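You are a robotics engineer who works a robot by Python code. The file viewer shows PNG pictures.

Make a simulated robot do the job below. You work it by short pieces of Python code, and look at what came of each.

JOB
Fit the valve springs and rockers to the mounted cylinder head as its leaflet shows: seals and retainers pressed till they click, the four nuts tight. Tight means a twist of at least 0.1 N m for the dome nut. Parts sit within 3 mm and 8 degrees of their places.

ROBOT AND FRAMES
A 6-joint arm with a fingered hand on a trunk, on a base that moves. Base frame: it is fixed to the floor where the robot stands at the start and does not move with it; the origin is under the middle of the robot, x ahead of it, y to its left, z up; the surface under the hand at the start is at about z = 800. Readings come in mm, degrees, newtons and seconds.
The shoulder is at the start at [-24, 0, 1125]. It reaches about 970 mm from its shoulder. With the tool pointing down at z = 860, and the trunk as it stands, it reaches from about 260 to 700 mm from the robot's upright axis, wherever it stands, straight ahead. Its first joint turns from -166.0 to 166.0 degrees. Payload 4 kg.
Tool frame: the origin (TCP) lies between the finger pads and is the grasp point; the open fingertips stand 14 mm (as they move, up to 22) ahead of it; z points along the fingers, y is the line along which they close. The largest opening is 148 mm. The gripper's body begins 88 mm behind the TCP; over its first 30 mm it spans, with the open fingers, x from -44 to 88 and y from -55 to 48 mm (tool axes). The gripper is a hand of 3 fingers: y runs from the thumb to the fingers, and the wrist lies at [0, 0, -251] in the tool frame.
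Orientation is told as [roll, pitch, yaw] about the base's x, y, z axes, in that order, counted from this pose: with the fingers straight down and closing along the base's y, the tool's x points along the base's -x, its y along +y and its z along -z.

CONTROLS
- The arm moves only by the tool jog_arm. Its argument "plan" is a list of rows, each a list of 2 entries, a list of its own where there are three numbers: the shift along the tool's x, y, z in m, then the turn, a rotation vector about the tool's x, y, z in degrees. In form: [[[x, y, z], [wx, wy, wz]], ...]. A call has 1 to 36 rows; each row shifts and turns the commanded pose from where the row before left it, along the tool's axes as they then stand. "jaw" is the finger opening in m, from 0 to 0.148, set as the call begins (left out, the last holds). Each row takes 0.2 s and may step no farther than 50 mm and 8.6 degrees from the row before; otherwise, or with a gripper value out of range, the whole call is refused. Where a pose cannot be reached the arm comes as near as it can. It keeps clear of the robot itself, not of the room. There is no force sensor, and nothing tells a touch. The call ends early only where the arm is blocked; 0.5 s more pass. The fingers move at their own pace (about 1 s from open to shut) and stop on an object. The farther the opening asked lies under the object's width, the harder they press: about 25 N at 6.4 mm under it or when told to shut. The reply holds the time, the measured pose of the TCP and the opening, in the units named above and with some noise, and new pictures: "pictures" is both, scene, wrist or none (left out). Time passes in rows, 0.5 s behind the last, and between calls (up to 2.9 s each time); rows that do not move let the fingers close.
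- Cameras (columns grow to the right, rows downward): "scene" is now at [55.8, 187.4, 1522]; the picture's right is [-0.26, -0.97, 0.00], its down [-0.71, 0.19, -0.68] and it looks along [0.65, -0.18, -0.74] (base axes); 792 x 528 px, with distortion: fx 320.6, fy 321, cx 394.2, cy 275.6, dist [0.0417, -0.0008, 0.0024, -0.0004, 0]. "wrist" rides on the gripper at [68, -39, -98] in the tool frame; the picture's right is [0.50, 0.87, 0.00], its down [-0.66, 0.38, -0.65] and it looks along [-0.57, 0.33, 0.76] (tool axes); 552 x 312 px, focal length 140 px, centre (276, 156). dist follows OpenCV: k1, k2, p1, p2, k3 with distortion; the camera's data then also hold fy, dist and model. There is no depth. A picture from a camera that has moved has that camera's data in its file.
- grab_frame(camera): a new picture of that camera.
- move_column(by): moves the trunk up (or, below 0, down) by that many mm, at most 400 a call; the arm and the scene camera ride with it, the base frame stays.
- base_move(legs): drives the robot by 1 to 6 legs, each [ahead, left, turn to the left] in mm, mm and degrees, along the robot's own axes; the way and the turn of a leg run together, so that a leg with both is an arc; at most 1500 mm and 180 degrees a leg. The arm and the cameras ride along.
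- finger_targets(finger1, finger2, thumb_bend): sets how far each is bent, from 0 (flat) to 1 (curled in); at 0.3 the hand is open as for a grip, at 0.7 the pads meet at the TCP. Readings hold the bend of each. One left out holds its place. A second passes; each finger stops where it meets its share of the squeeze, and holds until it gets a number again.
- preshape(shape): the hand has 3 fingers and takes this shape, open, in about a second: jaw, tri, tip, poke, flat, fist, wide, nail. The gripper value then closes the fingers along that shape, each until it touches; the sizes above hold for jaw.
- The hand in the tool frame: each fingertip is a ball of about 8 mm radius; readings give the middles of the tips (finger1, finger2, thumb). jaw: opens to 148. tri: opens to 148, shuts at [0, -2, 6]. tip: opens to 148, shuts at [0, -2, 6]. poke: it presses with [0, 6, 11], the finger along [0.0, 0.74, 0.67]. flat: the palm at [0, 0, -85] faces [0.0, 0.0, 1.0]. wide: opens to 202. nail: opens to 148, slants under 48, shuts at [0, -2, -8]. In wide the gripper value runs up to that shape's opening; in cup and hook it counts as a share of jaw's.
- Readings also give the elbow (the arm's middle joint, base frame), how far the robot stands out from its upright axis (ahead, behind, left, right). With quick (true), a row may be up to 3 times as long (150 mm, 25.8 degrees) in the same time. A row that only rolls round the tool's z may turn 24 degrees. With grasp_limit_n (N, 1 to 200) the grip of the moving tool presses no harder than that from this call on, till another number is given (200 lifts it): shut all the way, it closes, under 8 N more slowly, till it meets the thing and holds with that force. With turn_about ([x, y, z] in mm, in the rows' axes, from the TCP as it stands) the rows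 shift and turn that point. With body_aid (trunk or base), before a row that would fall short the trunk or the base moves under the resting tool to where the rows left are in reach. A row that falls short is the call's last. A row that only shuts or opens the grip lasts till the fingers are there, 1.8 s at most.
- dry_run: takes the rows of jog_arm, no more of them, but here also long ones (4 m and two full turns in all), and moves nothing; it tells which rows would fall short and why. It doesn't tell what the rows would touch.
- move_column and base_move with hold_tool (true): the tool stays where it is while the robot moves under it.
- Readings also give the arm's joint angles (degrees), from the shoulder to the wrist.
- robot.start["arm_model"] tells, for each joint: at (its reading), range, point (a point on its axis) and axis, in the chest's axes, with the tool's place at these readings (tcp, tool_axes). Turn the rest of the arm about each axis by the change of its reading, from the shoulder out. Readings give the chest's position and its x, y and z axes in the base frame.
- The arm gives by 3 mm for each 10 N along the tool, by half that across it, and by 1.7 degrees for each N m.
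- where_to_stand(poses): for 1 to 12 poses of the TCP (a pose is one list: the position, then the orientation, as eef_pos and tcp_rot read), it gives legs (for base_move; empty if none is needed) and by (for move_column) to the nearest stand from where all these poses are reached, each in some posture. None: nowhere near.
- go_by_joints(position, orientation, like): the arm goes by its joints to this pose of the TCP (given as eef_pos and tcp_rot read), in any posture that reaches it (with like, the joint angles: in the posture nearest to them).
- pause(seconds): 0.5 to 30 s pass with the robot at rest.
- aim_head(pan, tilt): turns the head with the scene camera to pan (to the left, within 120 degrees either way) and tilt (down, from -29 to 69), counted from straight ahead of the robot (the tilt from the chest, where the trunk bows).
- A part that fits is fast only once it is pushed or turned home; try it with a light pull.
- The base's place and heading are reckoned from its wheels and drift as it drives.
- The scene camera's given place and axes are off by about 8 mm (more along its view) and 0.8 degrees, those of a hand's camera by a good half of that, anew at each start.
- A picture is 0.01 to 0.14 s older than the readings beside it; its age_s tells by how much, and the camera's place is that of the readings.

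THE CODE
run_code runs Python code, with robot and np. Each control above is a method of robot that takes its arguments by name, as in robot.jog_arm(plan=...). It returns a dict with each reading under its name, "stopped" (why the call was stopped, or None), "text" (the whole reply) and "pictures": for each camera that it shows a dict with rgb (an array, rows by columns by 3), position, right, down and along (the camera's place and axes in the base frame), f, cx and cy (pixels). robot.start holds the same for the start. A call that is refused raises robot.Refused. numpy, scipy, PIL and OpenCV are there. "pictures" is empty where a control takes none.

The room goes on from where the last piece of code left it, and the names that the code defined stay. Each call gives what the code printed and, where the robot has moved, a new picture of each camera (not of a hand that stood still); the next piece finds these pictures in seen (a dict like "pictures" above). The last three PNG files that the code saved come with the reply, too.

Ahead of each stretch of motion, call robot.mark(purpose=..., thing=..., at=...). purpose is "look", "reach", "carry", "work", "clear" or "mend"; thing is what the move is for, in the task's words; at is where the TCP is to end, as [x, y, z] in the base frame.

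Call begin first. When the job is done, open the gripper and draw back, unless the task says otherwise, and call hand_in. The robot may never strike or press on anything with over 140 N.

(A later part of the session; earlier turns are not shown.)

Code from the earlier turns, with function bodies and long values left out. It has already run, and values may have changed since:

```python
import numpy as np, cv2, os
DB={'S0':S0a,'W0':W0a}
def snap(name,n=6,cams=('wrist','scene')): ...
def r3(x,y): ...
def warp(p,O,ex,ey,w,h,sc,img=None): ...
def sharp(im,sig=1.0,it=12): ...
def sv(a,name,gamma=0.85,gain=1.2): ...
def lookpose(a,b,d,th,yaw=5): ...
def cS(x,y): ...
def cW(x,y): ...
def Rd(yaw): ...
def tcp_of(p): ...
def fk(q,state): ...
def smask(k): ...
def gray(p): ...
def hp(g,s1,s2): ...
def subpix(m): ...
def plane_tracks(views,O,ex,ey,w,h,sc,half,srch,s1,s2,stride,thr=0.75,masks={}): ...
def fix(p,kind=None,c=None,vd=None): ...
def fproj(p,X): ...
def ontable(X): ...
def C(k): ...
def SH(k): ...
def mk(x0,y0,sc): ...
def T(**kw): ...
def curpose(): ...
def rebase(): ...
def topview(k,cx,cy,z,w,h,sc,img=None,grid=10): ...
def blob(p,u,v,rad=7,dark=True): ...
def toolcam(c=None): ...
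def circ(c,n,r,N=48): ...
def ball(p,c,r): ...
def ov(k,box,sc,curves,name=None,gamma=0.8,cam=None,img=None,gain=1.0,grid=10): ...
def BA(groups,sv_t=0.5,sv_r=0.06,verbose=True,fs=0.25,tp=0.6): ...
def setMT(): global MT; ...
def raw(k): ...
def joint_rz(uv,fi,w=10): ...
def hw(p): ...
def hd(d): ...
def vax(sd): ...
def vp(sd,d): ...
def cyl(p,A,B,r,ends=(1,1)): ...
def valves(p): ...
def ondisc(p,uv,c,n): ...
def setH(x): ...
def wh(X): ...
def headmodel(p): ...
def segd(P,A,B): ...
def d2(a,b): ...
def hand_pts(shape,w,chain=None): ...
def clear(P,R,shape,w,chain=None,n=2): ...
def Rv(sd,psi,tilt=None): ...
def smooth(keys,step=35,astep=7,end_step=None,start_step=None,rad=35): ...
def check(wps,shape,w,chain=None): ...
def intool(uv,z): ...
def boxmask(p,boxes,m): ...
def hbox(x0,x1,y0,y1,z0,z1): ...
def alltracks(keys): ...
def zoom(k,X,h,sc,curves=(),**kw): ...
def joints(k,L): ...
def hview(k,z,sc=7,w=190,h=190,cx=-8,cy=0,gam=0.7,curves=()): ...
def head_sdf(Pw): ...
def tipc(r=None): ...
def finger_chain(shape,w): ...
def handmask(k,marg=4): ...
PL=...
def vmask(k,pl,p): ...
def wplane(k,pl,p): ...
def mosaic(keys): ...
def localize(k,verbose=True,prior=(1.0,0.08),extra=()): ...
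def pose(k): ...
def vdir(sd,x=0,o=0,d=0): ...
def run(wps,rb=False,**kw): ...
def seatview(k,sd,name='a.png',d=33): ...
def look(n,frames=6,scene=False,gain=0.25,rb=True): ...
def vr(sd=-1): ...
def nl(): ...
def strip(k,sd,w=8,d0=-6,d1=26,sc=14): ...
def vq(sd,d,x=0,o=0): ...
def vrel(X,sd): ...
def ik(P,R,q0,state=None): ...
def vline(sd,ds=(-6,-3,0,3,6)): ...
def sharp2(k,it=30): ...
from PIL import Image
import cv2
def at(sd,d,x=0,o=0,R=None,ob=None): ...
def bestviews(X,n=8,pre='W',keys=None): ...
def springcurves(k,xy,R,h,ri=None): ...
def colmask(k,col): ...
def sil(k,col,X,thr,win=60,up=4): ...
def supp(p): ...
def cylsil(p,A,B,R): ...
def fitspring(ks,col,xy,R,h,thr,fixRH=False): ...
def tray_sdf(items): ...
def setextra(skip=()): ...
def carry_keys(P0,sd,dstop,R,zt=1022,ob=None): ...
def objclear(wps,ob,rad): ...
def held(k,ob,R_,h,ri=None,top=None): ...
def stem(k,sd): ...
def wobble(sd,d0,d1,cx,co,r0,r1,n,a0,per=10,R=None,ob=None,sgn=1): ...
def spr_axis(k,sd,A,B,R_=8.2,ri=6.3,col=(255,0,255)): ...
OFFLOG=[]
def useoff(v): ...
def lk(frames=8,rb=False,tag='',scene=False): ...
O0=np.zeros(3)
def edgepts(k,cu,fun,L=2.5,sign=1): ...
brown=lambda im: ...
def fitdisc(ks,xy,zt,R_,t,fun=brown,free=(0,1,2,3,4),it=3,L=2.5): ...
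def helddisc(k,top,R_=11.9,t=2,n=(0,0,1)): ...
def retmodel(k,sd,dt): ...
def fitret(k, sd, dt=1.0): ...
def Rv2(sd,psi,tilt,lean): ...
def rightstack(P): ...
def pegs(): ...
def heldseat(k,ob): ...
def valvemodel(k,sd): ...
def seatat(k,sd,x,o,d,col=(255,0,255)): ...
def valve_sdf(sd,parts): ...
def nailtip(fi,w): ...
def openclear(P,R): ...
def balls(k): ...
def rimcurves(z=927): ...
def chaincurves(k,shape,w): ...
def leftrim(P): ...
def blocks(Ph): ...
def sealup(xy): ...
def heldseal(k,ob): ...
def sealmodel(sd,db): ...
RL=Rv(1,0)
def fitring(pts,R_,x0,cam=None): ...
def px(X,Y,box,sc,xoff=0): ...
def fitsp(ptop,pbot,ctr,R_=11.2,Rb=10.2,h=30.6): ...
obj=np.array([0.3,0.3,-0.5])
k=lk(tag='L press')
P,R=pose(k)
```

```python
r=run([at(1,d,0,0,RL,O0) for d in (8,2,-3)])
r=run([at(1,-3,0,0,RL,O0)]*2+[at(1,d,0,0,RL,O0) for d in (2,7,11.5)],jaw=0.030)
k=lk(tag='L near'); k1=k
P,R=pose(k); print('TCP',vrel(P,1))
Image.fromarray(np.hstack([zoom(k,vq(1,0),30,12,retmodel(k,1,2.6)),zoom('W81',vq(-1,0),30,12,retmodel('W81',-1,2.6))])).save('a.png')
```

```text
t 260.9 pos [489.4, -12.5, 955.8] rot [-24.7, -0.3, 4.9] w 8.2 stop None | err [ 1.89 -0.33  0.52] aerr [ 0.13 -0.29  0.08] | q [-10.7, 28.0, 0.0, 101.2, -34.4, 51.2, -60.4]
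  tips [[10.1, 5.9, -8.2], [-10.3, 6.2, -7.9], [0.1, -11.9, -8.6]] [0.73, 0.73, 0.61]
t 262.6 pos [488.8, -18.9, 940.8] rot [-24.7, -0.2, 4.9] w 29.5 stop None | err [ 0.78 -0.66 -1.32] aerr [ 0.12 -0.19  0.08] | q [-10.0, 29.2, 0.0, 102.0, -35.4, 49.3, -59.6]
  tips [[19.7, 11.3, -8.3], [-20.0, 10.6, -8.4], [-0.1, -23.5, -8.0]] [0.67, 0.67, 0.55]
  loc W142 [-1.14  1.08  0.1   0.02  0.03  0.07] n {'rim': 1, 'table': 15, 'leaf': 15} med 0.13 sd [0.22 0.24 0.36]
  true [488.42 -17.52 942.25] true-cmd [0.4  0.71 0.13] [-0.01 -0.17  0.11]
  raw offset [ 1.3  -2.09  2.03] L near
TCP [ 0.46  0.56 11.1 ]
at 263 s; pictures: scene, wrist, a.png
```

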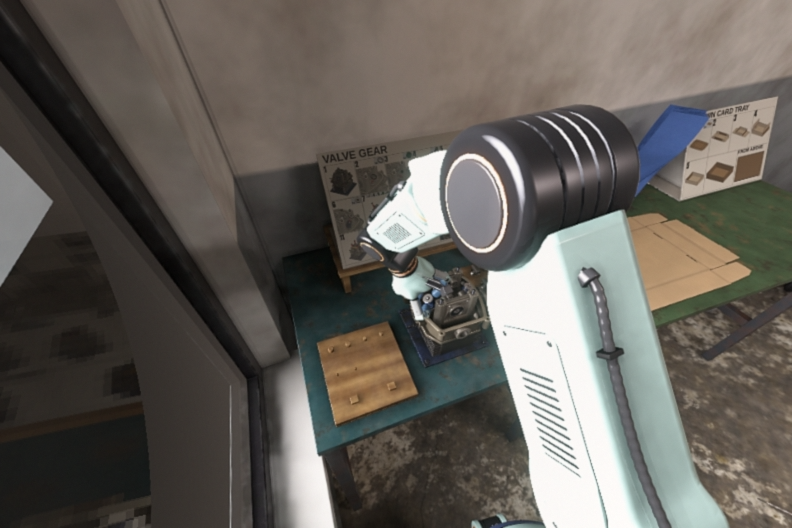

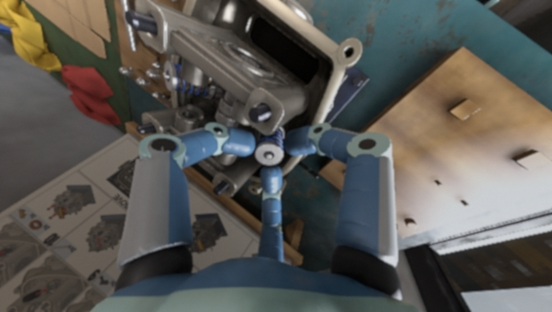

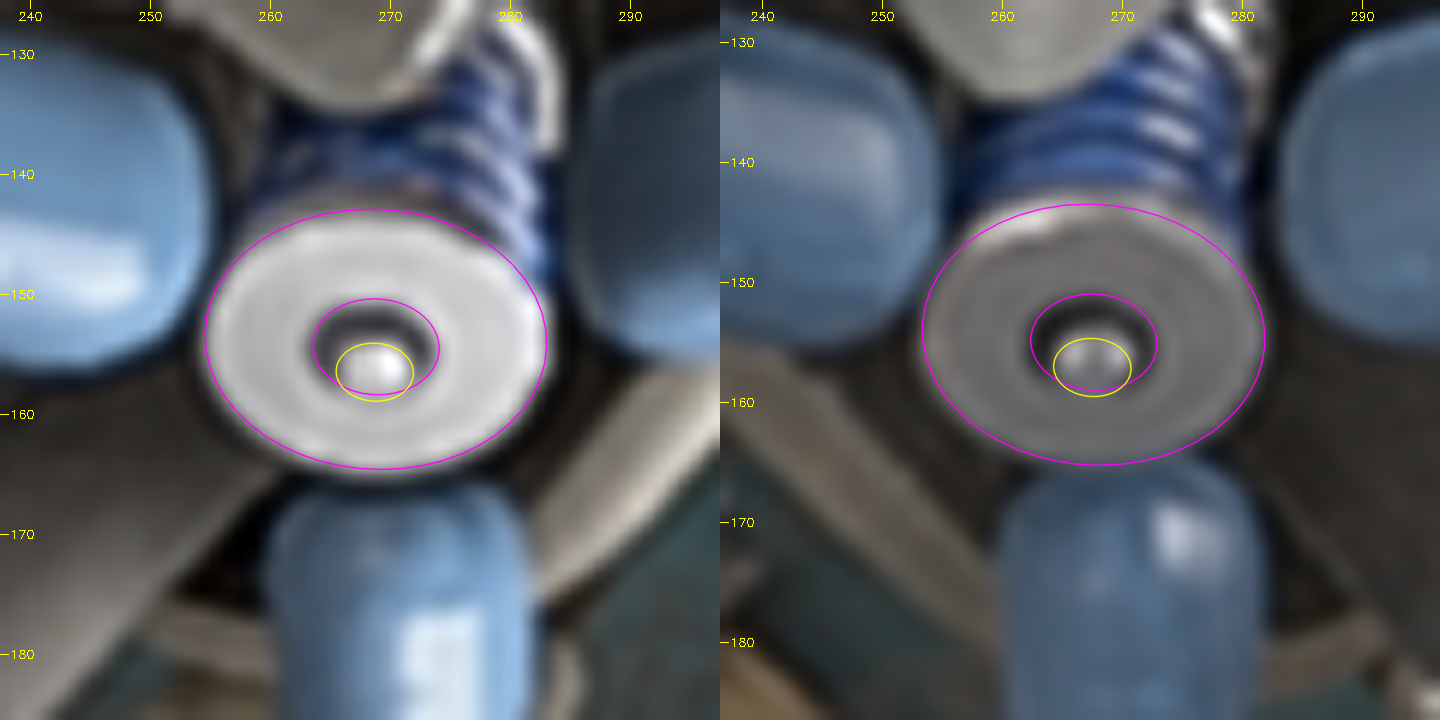

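```python
r=run([at(1,11.9,-0.3,-0.3,RL,O0)],hold=5,jaw=0.0,grasp_limit_n=3)
r=run([at(1,d,-0.3,-0.3,RL,O0) for d in (10,8,6,4.5)])
k=lk(tag='L up')
P,R=pose(k); print('TCP',vrel(P,1))
Image.fromarray(np.hstack([zoom(k,vq(1,0),30,12,retmodel(k,1,2.6)),zoom('W82',vq(-1,0),30,12,retmodel('W82',-1,2.6))])).save('a.png')
```

```text
t 264.4 pos [488.7, -19.2, 940.4] rot [-24.7, -0.2, 4.9] w 20.4 stop None | err [ 0.94 -0.5  -1.48] aerr [ 0.12 -0.19  0.08] | q [-9.9, 29.2, 0.0, 102.0, -35.4, 49.2, -59.5]
  tips [[15.2, 9.8, -8.0], [-13.7, 8.2, -7.5], [0.1, -19.1, -7.7]] [0.7, 0.71, 0.57]
t 265.5 pos [490.0, -14.7, 947.5] rot [-24.7, -0.3, 4.9] w 19.2 stop None | err [ 2.5   0.91 -1.1 ] aerr [ 0.13 -0.29  0.08] | q [-10.3, 28.6, 0.0, 101.7, -34.9, 50.1, -60.0]
  tips [[15.2, 7.9, -8.2], [-12.6, 6.9, -9.8], [-0.3, -18.1, -7.2]] [0.71, 0.72, 0.58]
  loc W143 [-0.52  0.47 -0.54  0.02  0.    0.03] n {'rim': 1, 'table': 15, 'leaf': 19} med 0.14 sd [0.24 0.28 0.36]
  true [488.6  -14.68 948.85] true-cmd [1.1  0.93 0.25] [ 0.   -0.21  0.13]
  raw offset [ 2.   -1.87  2.15] L up
TCP [0.88 0.35 3.92]
at 266 s; pictures: scene, wrist, a.png
```

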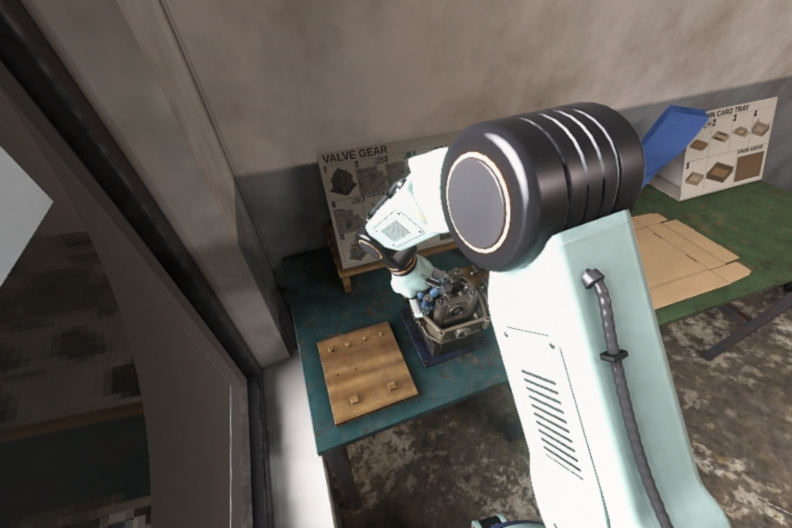

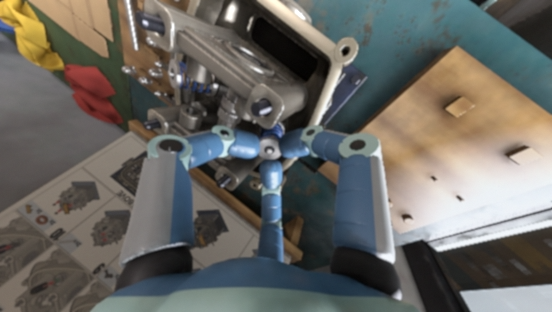

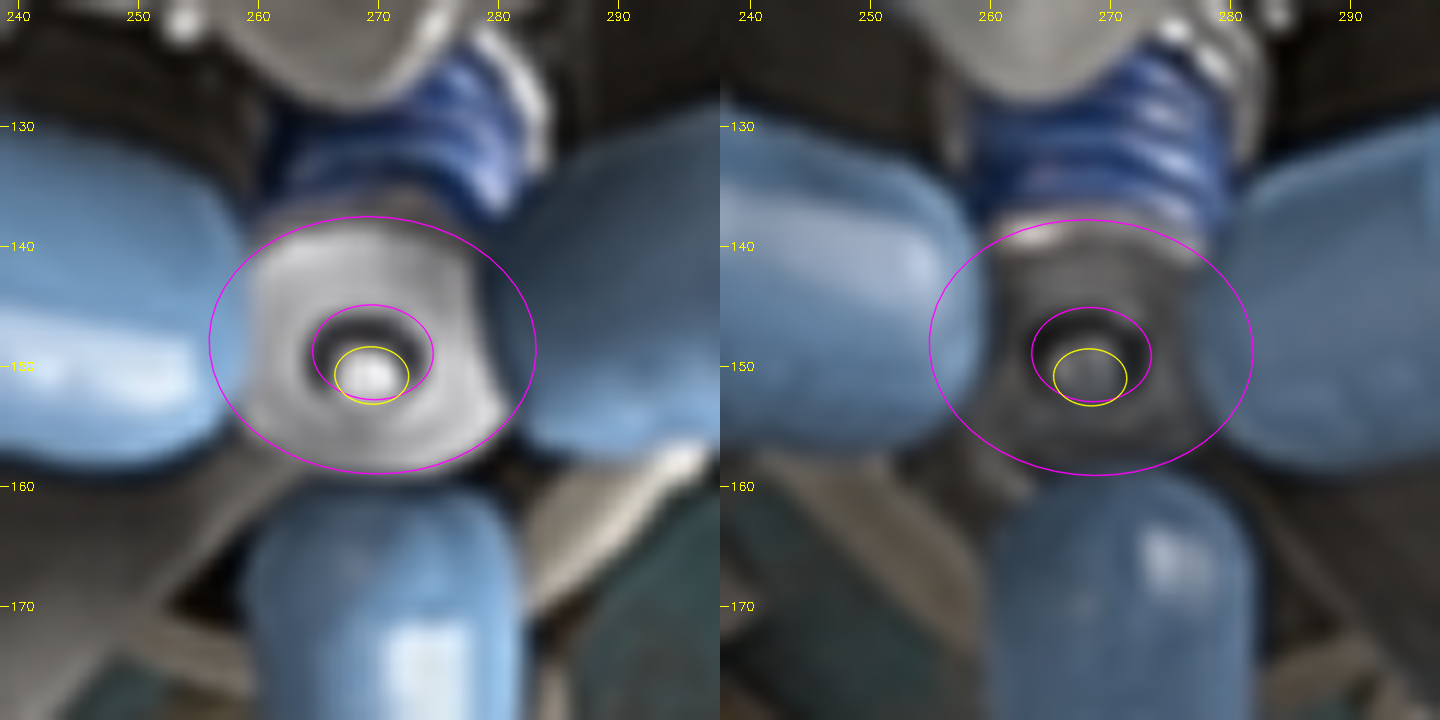

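```python
for X in [(600,-230,825),(640,-330,825),(550,-300,825),(480,-300,825),(550,-380,825)]:
    print(X,bestviews(X,14))
print(list(DB.keys()))
```

```text
(600, -230, 825) [(203, 'W83', 31, 194), (220, 'W37', 13, 147), (240, 'W11', 15, 175), (250, 'W7', 27, 168), (253, 'W99', 167, 90), (254, 'W87', 168, 92), (254, 'W88', 170, 92), (254, 'W89', 170, 92), (254, 'W90', 170, 92), (254, 'W98', 167, 90), (255, 'W97', 168, 89), (257, 'W112', 169, 92), (258, 'W111', 171, 91), (258, 'W86', 169, 89)]
(640, -330, 825) [(266, 'W99', 119, 73), (267, 'W87', 121, 75), (267, 'W97', 120, 72), (267, 'W98', 119, 73), (268, 'W5', 172, 98), (268, 'W88', 123, 75), (268, 'W89', 123, 75), (268, 'W90', 124, 75), (271, 'W86', 123, 73), (272, 'W112', 124, 76), (272, 'W95', 124, 72), (274, 'W111', 126, 75), (274, 'W93', 125, 72), (275, 'W94', 127, 74)]
(550, -300, 825) [(216, 'W5', 180, 45), (218, 'W99', 132, 32), (219, 'W87', 135, 34), (219, 'W98', 133, 32), (220, 'W88', 136, 35), (220, 'W89', 136, 35), (220, 'W90', 137, 35), (220, 'W97', 134, 32), (223, 'W86', 136, 32), (224, 'W112', 138, 36), (224, 'W95', 138, 32), (225, 'W93', 139, 32), (226, 'W111', 139, 35), (227, 'W94', 140, 35)]
(480, -300, 825) [(189, 'W49', 125, 188), (189, 'W50', 125, 188), (190, 'W22', 126, 188), (192, 'W19', 124, 185), (192, 'W62', 127, 186), (193, 'W20', 129, 185), (193, 'W21', 128, 187), (193, 'W23', 127, 186), (194, 'W61', 128, 186), (194, 'W69', 128, 184), (195, 'W60', 130, 184), (196, 'W58', 131, 181), (196, 'W59', 131, 181), (198, 'W51', 131, 181)]
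(550, -380, 825) [(203, 'W5', 121, 28), (223, 'W22', 126, 242), (223, 'W49', 126, 242), (224, 'W19', 124, 241), (224, 'W50', 127, 242), (226, 'W20', 129, 239), (226, 'W21', 128, 241), (226, 'W23', 127, 240), (226, 'W62', 128, 240), (227, 'W61', 129, 239), (227, 'W69', 128, 238), (229, 'W60', 130, 238), (230, 'W58', 131, 235), (230, 'W59', 131, 235)]
['S0', 'W0', 'W1', 'S1', 'W2', 'S2', 'W3', 'S3', 'W4', 'S4', 'W5', 'S5', 'W6', 'S6', 'SM', 'W7', 'S7', 'W8', 'S8', 'W9', 'S9', 'W10', 'S10', 'W11', 'S11', 'W12', 'S12', 'W13', 'S13', 'W14', 'S14', 'W15', 'S15', 'W16', 'S16', 'W17', 'W18', 'S18', 'W19', 'S19', 'W20', 'S20', 'W21', 'W22', 'W23', 'W24', 'W25', 'W26', 'W27', 'W28', 'W29', 'W30', 'W31', 'W32', 'W33', 'W34', 'S34', 'W35', 'W36', 'W37', 'S37', 'W38', 'W39', 'W40', 'W41', 'W42', 'W43', 'W44', 'W45', 'W46', 'W47', 'W48', 'W49', 'W50', 'W51', 'W52', 'W53', 'W54', 'W55', 'W56', 'W57', 'W58', 'W59', 'W60', 'W61', 'W62', 'W63', 'W64', 'W65', 'W66', 'W67', 'W68', 'W69', 'W70', 'W71', 'W72', 'W73', 'W74', 'W75', 'W76', 'W77', 'W78', 'W79', 'W80', 'W81', 'W82', 'W83', 'W84', 'W85', 'W86', 'W87', 'W88', 'W89', 'S89', 'W90', 'W91', 'W92', 'W93', 'W94', 'W95', 'W96', 'W97', 'W98', 'W99', 'W100', 'W101', 'W102', 'W103', 'W104', 'W105', 'W106', 'W107', 'W108', 'W109', 'W110', 'W111', 'W112', 'W113', 'W114', 'W115', 'W116', 'W117', 'W118', 'W119', 'W120', 'W121', 'W122', 'W123', 'W124', 'W125', 'W126', 'W127', 'W128', 'S128', 'W129', 'W130', 'W131', 'W132', 'W133', 'W134', 'W135', 'W136', 'W137', 'W138', 'W139', 'W140', 'W141', 'W142', 'W143']
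at 266 s; pictures: none, as the robot has not moved
```

```python
ims=[topview(k,560,-290,826,260,280,3,grid=20) for k in ['W5','W49','W99','SM']]
Image.fromarray(np.vstack([np.hstack(ims[:2]),np.hstack(ims[2:])])).save('a.png')
q=PL['leaf']
print(bestviews(q['O']+q['ex']*210+q['ey']*200,10))
def leafimg(keys,sc=4,box=None):
    num=den=0
    for k in keys:
        p=C(k); a=(q['O'],q['ex'],q['ey'],q['w'],q['h'],sc)
        g=warp(p,*a,SH(k)); m=(warp(p,*a,vmask(k,'leaf',p))>0.9).astype(np.float32)
        rs=cv2.resize(wplane(k,'leaf',p)[2],m.shape[::-1]); w=(cv2.GaussianBlur(cv2.erode(m,np.ones((15,15))),(0,0),3)*m*rs**8)[...,None]
        num=num+g*w; den=den+w
    return num/np.maximum(den,1e-12)
ks=[k for k in DB if k[0]=='W' and int(k[1:]) in (1,2,3,4,5,6,7,8,9,10,11,85,91,100,108,116,120,132,136,12,13,14,30,47,63,70)]
LI=leafimg(ks)
Image.fromarray(np.clip((np.maximum(LI,0)/np.percentile(LI,99))**0.9*255,0,255).astype(np.uint8)).save('b.png')
```

```text
[(119, 'W3', 379, 57), (139, 'W16', 528, 122), (139, 'W17', 528, 122), (140, 'W25', 523, 121), (158, 'W4', 340, 111), (213, 'W37', 108, 299), (223, 'W112', 157, 258), (223, 'W14', 383, 262), (224, 'W50', 386, 257), (225, 'W49', 385, 256)]
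at 266 s; pictures: a.png, b.png
```

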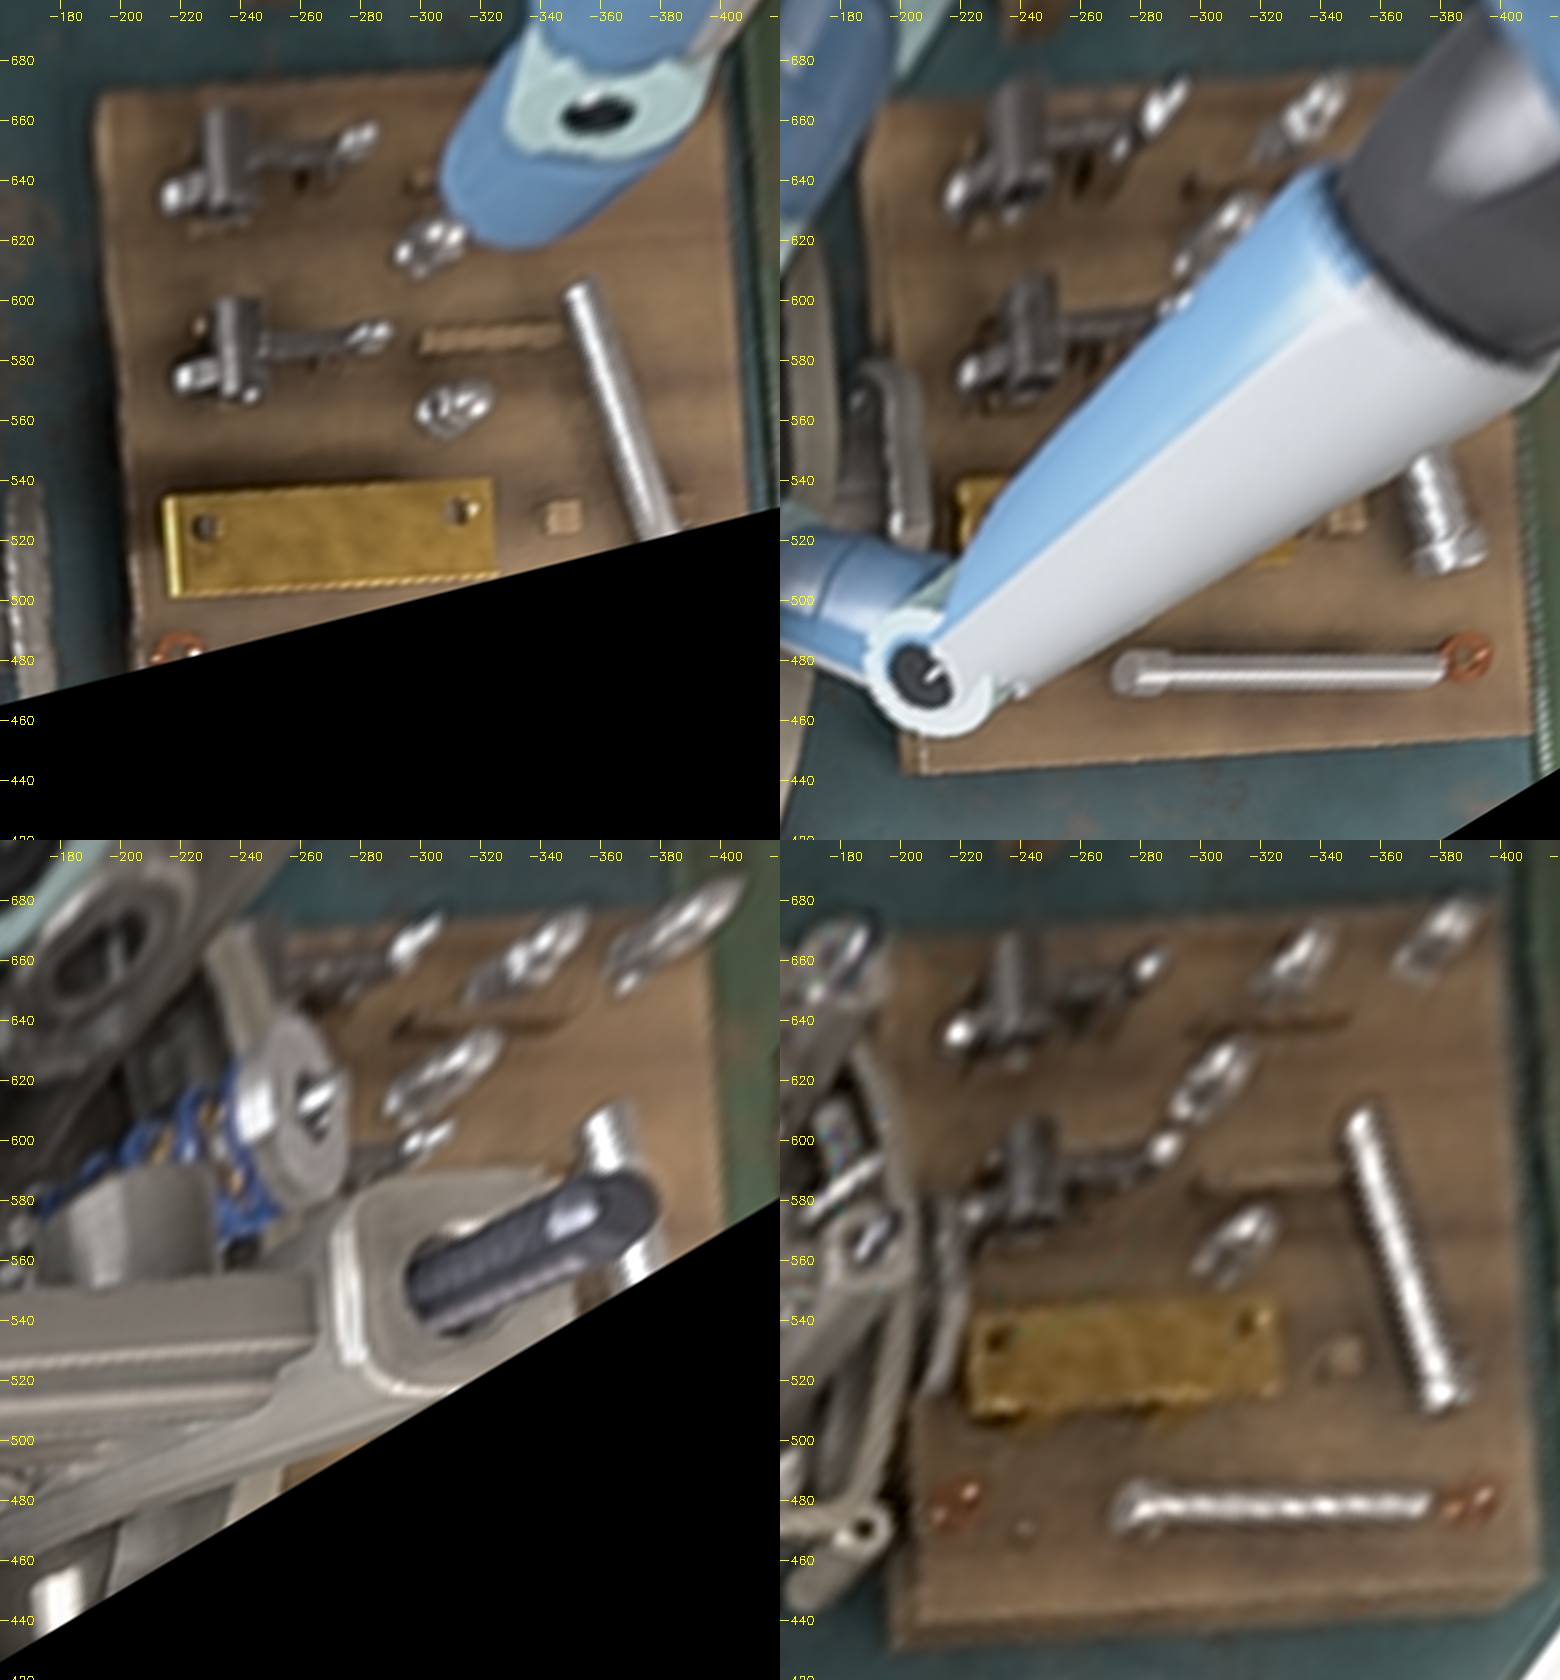

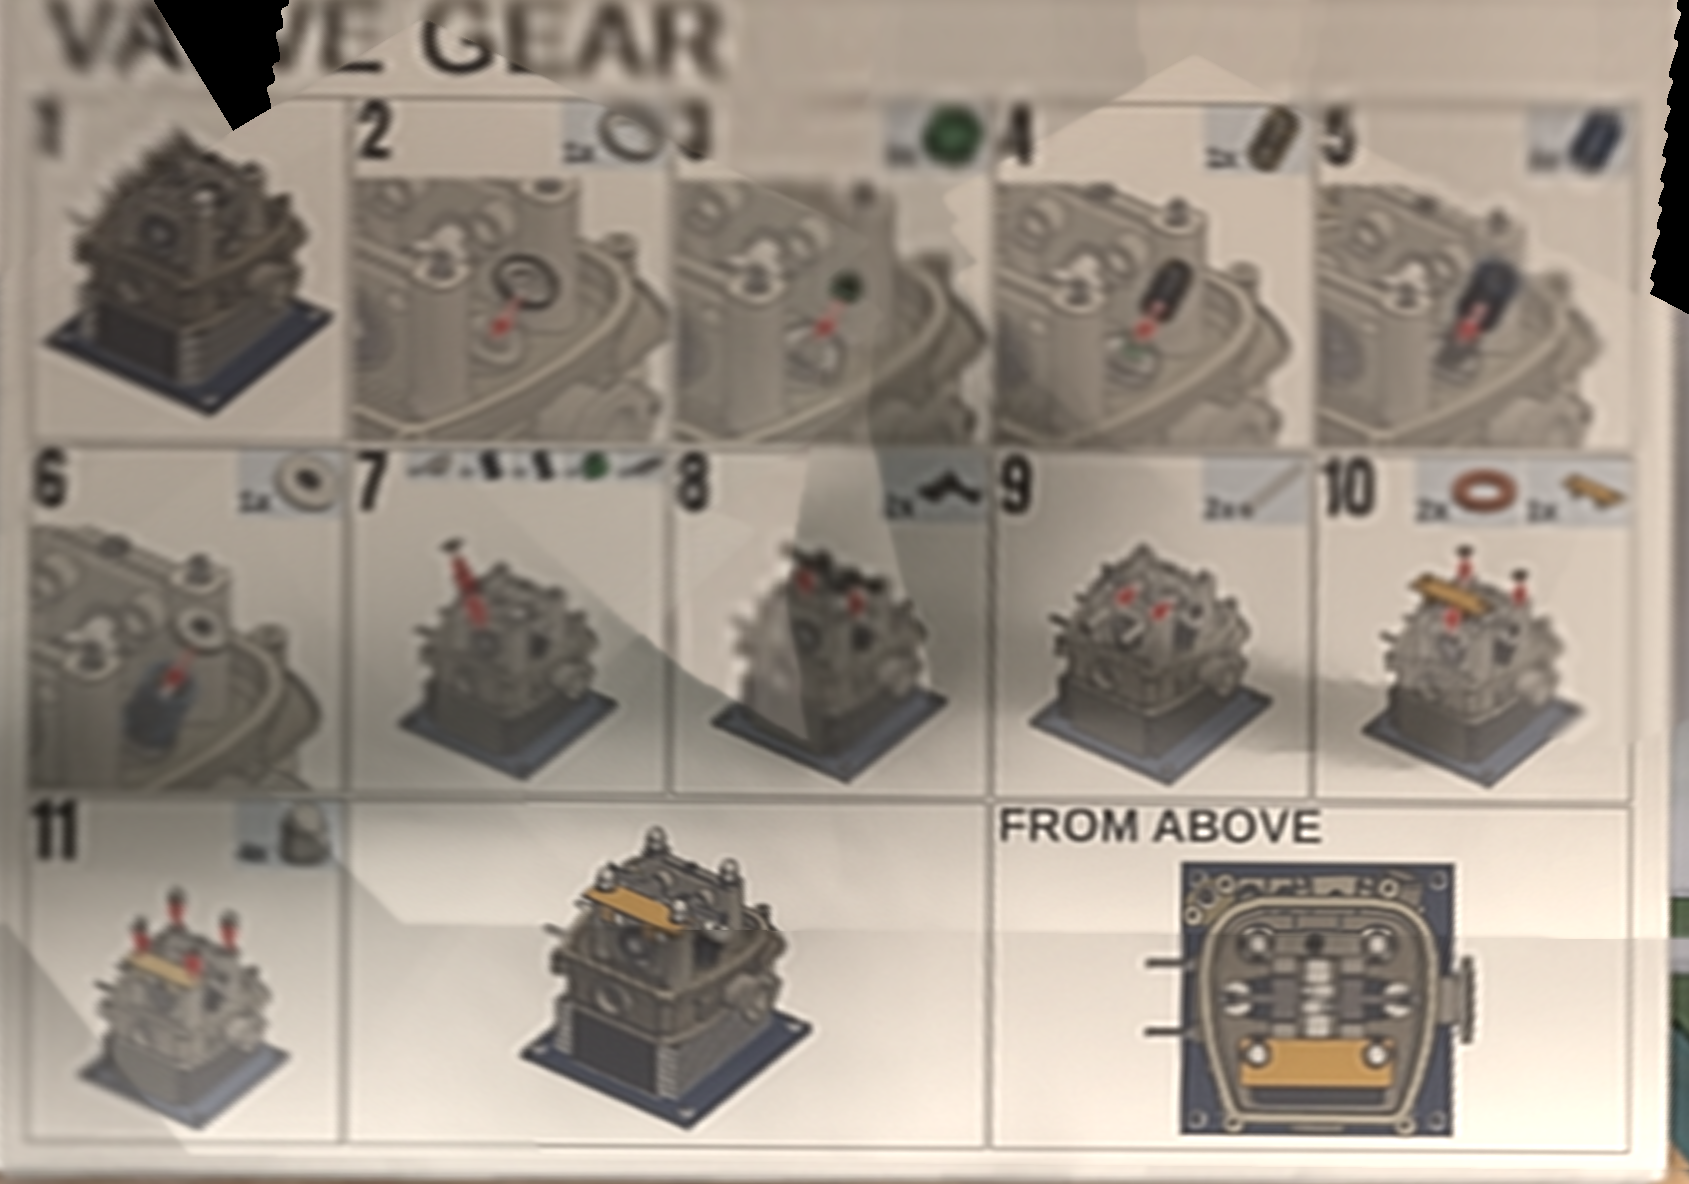

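```python
def leafzoom(k,x0,y0,w,h,sc):
    q=PL['leaf']; a=warp(C(k),q['O']+q['ex']*x0+q['ey']*y0,q['ex'],q['ey'],w,h,sc,SH(k)); return np.clip((np.maximum(a,0)/np.percentile(a,99))**0.8*255,0,255).astype(np.uint8)
for nm,(x,y) in dict(above=(330,250),fin=(165,240),s8=(208,160),s9=(288,160),s10=(368,160)).items():
    X=q['O']+q['ex']*x+q['ey']*y; print(nm,bestviews(X,6))
a=np.hstack([leafzoom('W3',282,210,92,80,10),leafzoom('W3',125,203,82,80,10)])
Image.fromarray(a).save('a.png')
Image.fromarray(np.vstack([leafzoom('W3',168,110,240,90,7),leafzoom('W4',168,110,240,90,7)])).save('b.png')
```

```text
above [(137, 'W4', 227, 60), (197, 'W31', 13, 294), (202, 'W2', 178, 62), (210, 'W26', 427, 123), (212, 'W41', 28, 273), (225, 'W37', 43, 260)]
fin [(136, 'W16', 516, 61), (136, 'W17', 516, 62), (136, 'W25', 511, 61), (142, 'W4', 392, 69), (210, 'W2', 292, 70), (214, 'W41', 138, 281)]
s8 [(140, 'W3', 366, 106), (175, 'W4', 336, 144), (206, 'W112', 134, 287), (206, 'W14', 406, 290), (206, 'W50', 412, 283), (208, 'W111', 135, 284)]
s9 [(140, 'W3', 286, 107), (148, 'W26', 534, 168), (164, 'W16', 503, 197), (164, 'W17', 503, 197), (164, 'W25', 499, 196), (175, 'W4', 272, 145)]
s10 [(140, 'W3', 206, 108), (175, 'W4', 208, 146), (200, 'W87', 40, 228), (200, 'W98', 40, 226), (201, 'W112', 40, 226), (201, 'W88', 42, 228)]
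at 266 s; pictures: a.png, b.png
```

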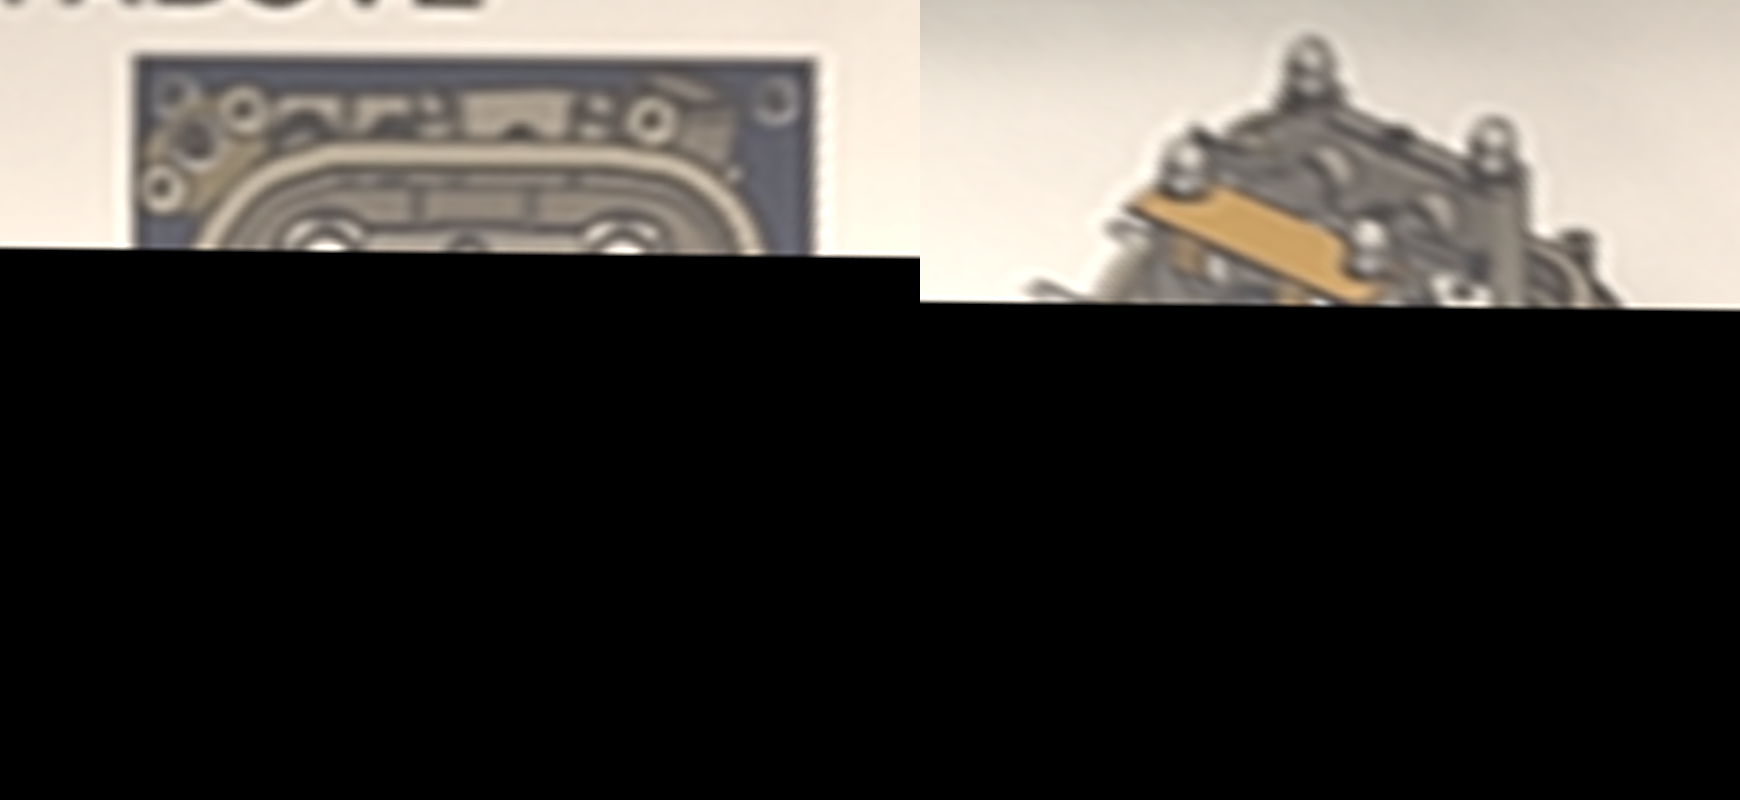

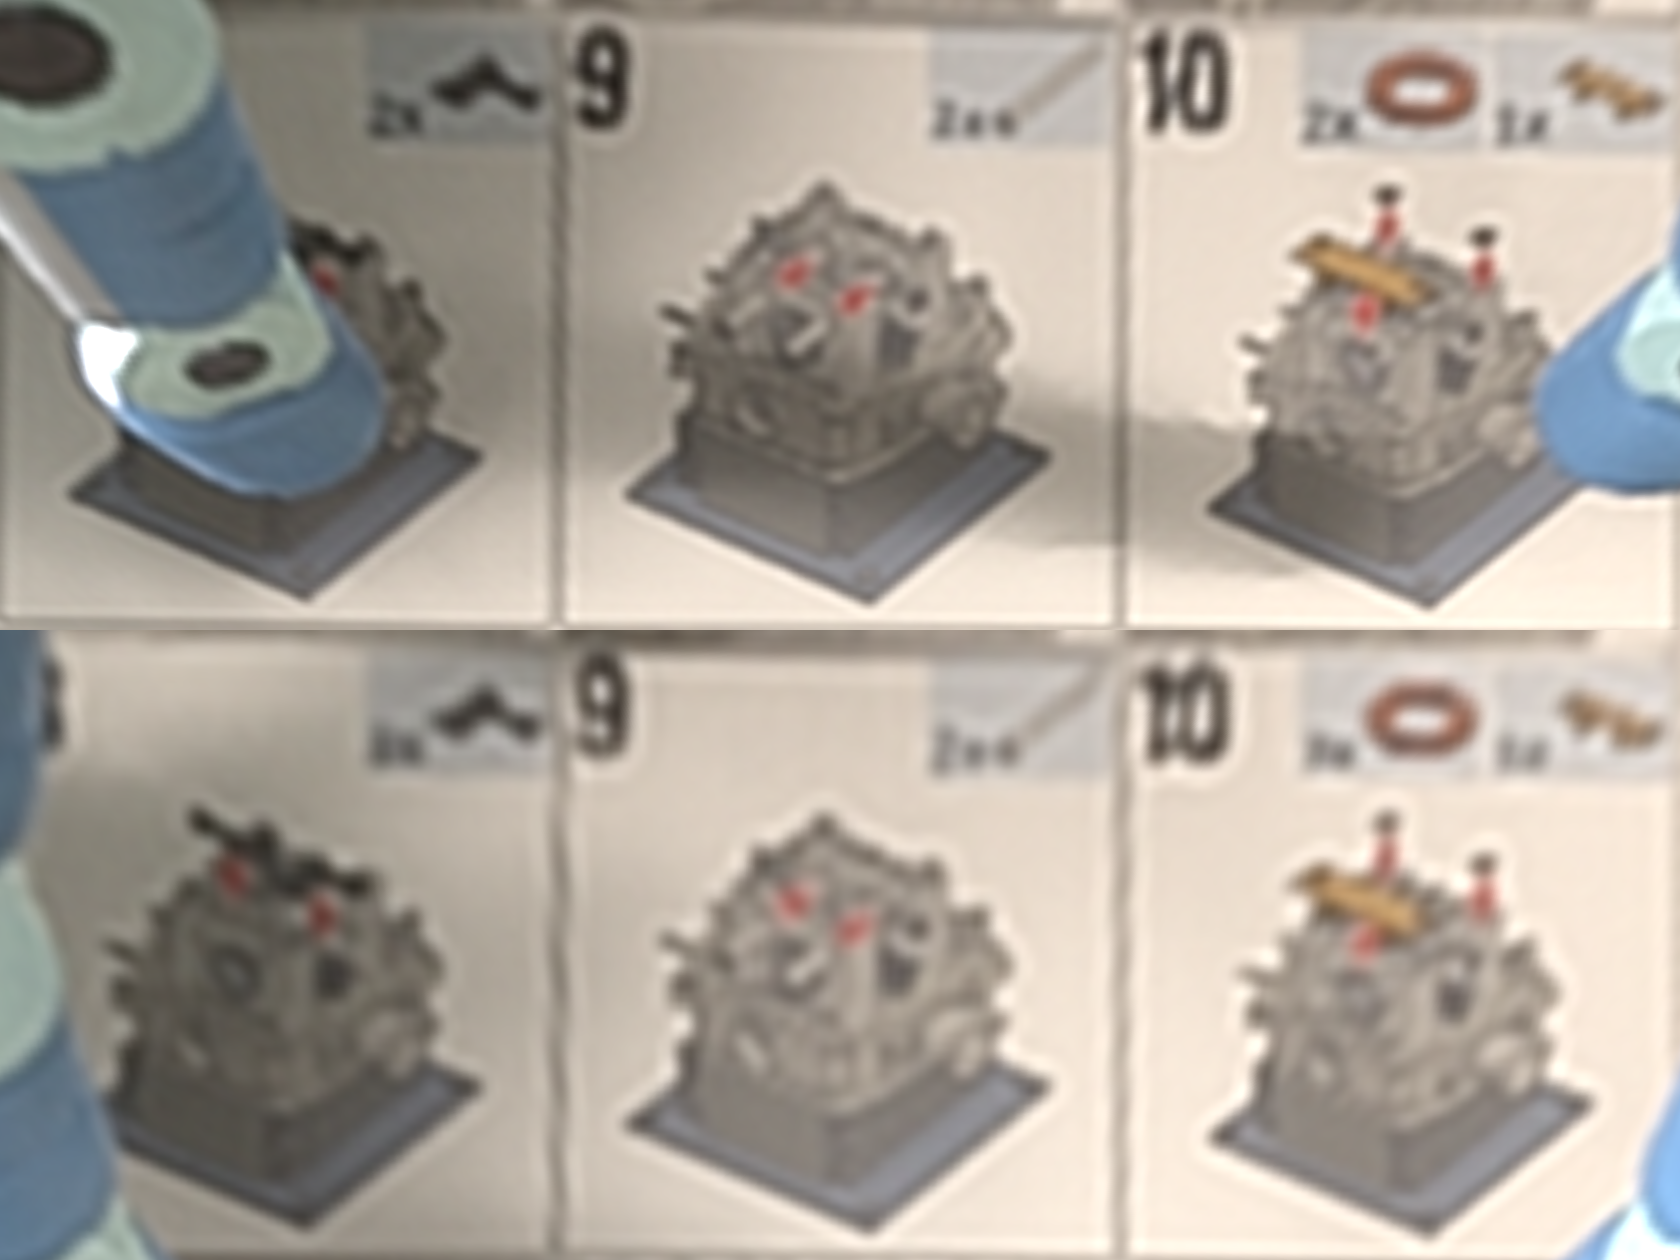

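```python
a=np.hstack([leafzoom('W4',292,212,76,76,12),leafzoom('W4',135,203,70,76,12)])
Image.fromarray(a).save('a.png')
X=np.array([610,-250,828.])
ks=['W5','W49','W22','W69','W6','W1']
for k in ks: print(k,C(k)['position'],fproj(C(k),X))
ims=[zoom(k,X,45,6,[],gamma=0.65) for k in ['W5','W49','W69','W63','W6','W13']]
Image.fromarray(np.vstack([np.hstack(ims[:3]),np.hstack(ims[3:])])).save('b.png')
```

```text
W5 [ 501.12 -161.01 1099.29] [[214.63  93.97]]
W49 [ 432.65 -119.38 1034.57] [[220.48 213.5 ]]
W22 [ 431.55 -123.82 1038.23] [[220.7  213.07]]
W69 [ 433.37 -122.16 1041.98] [[220.62 210.77]]
W6 [ 403.98  -73.78 1089.91] [[202.69 149.94]]
W1 [ 390.55  -36.97 1166.53] [[148.76  36.9 ]]
at 266 s; pictures: a.png, b.png
```

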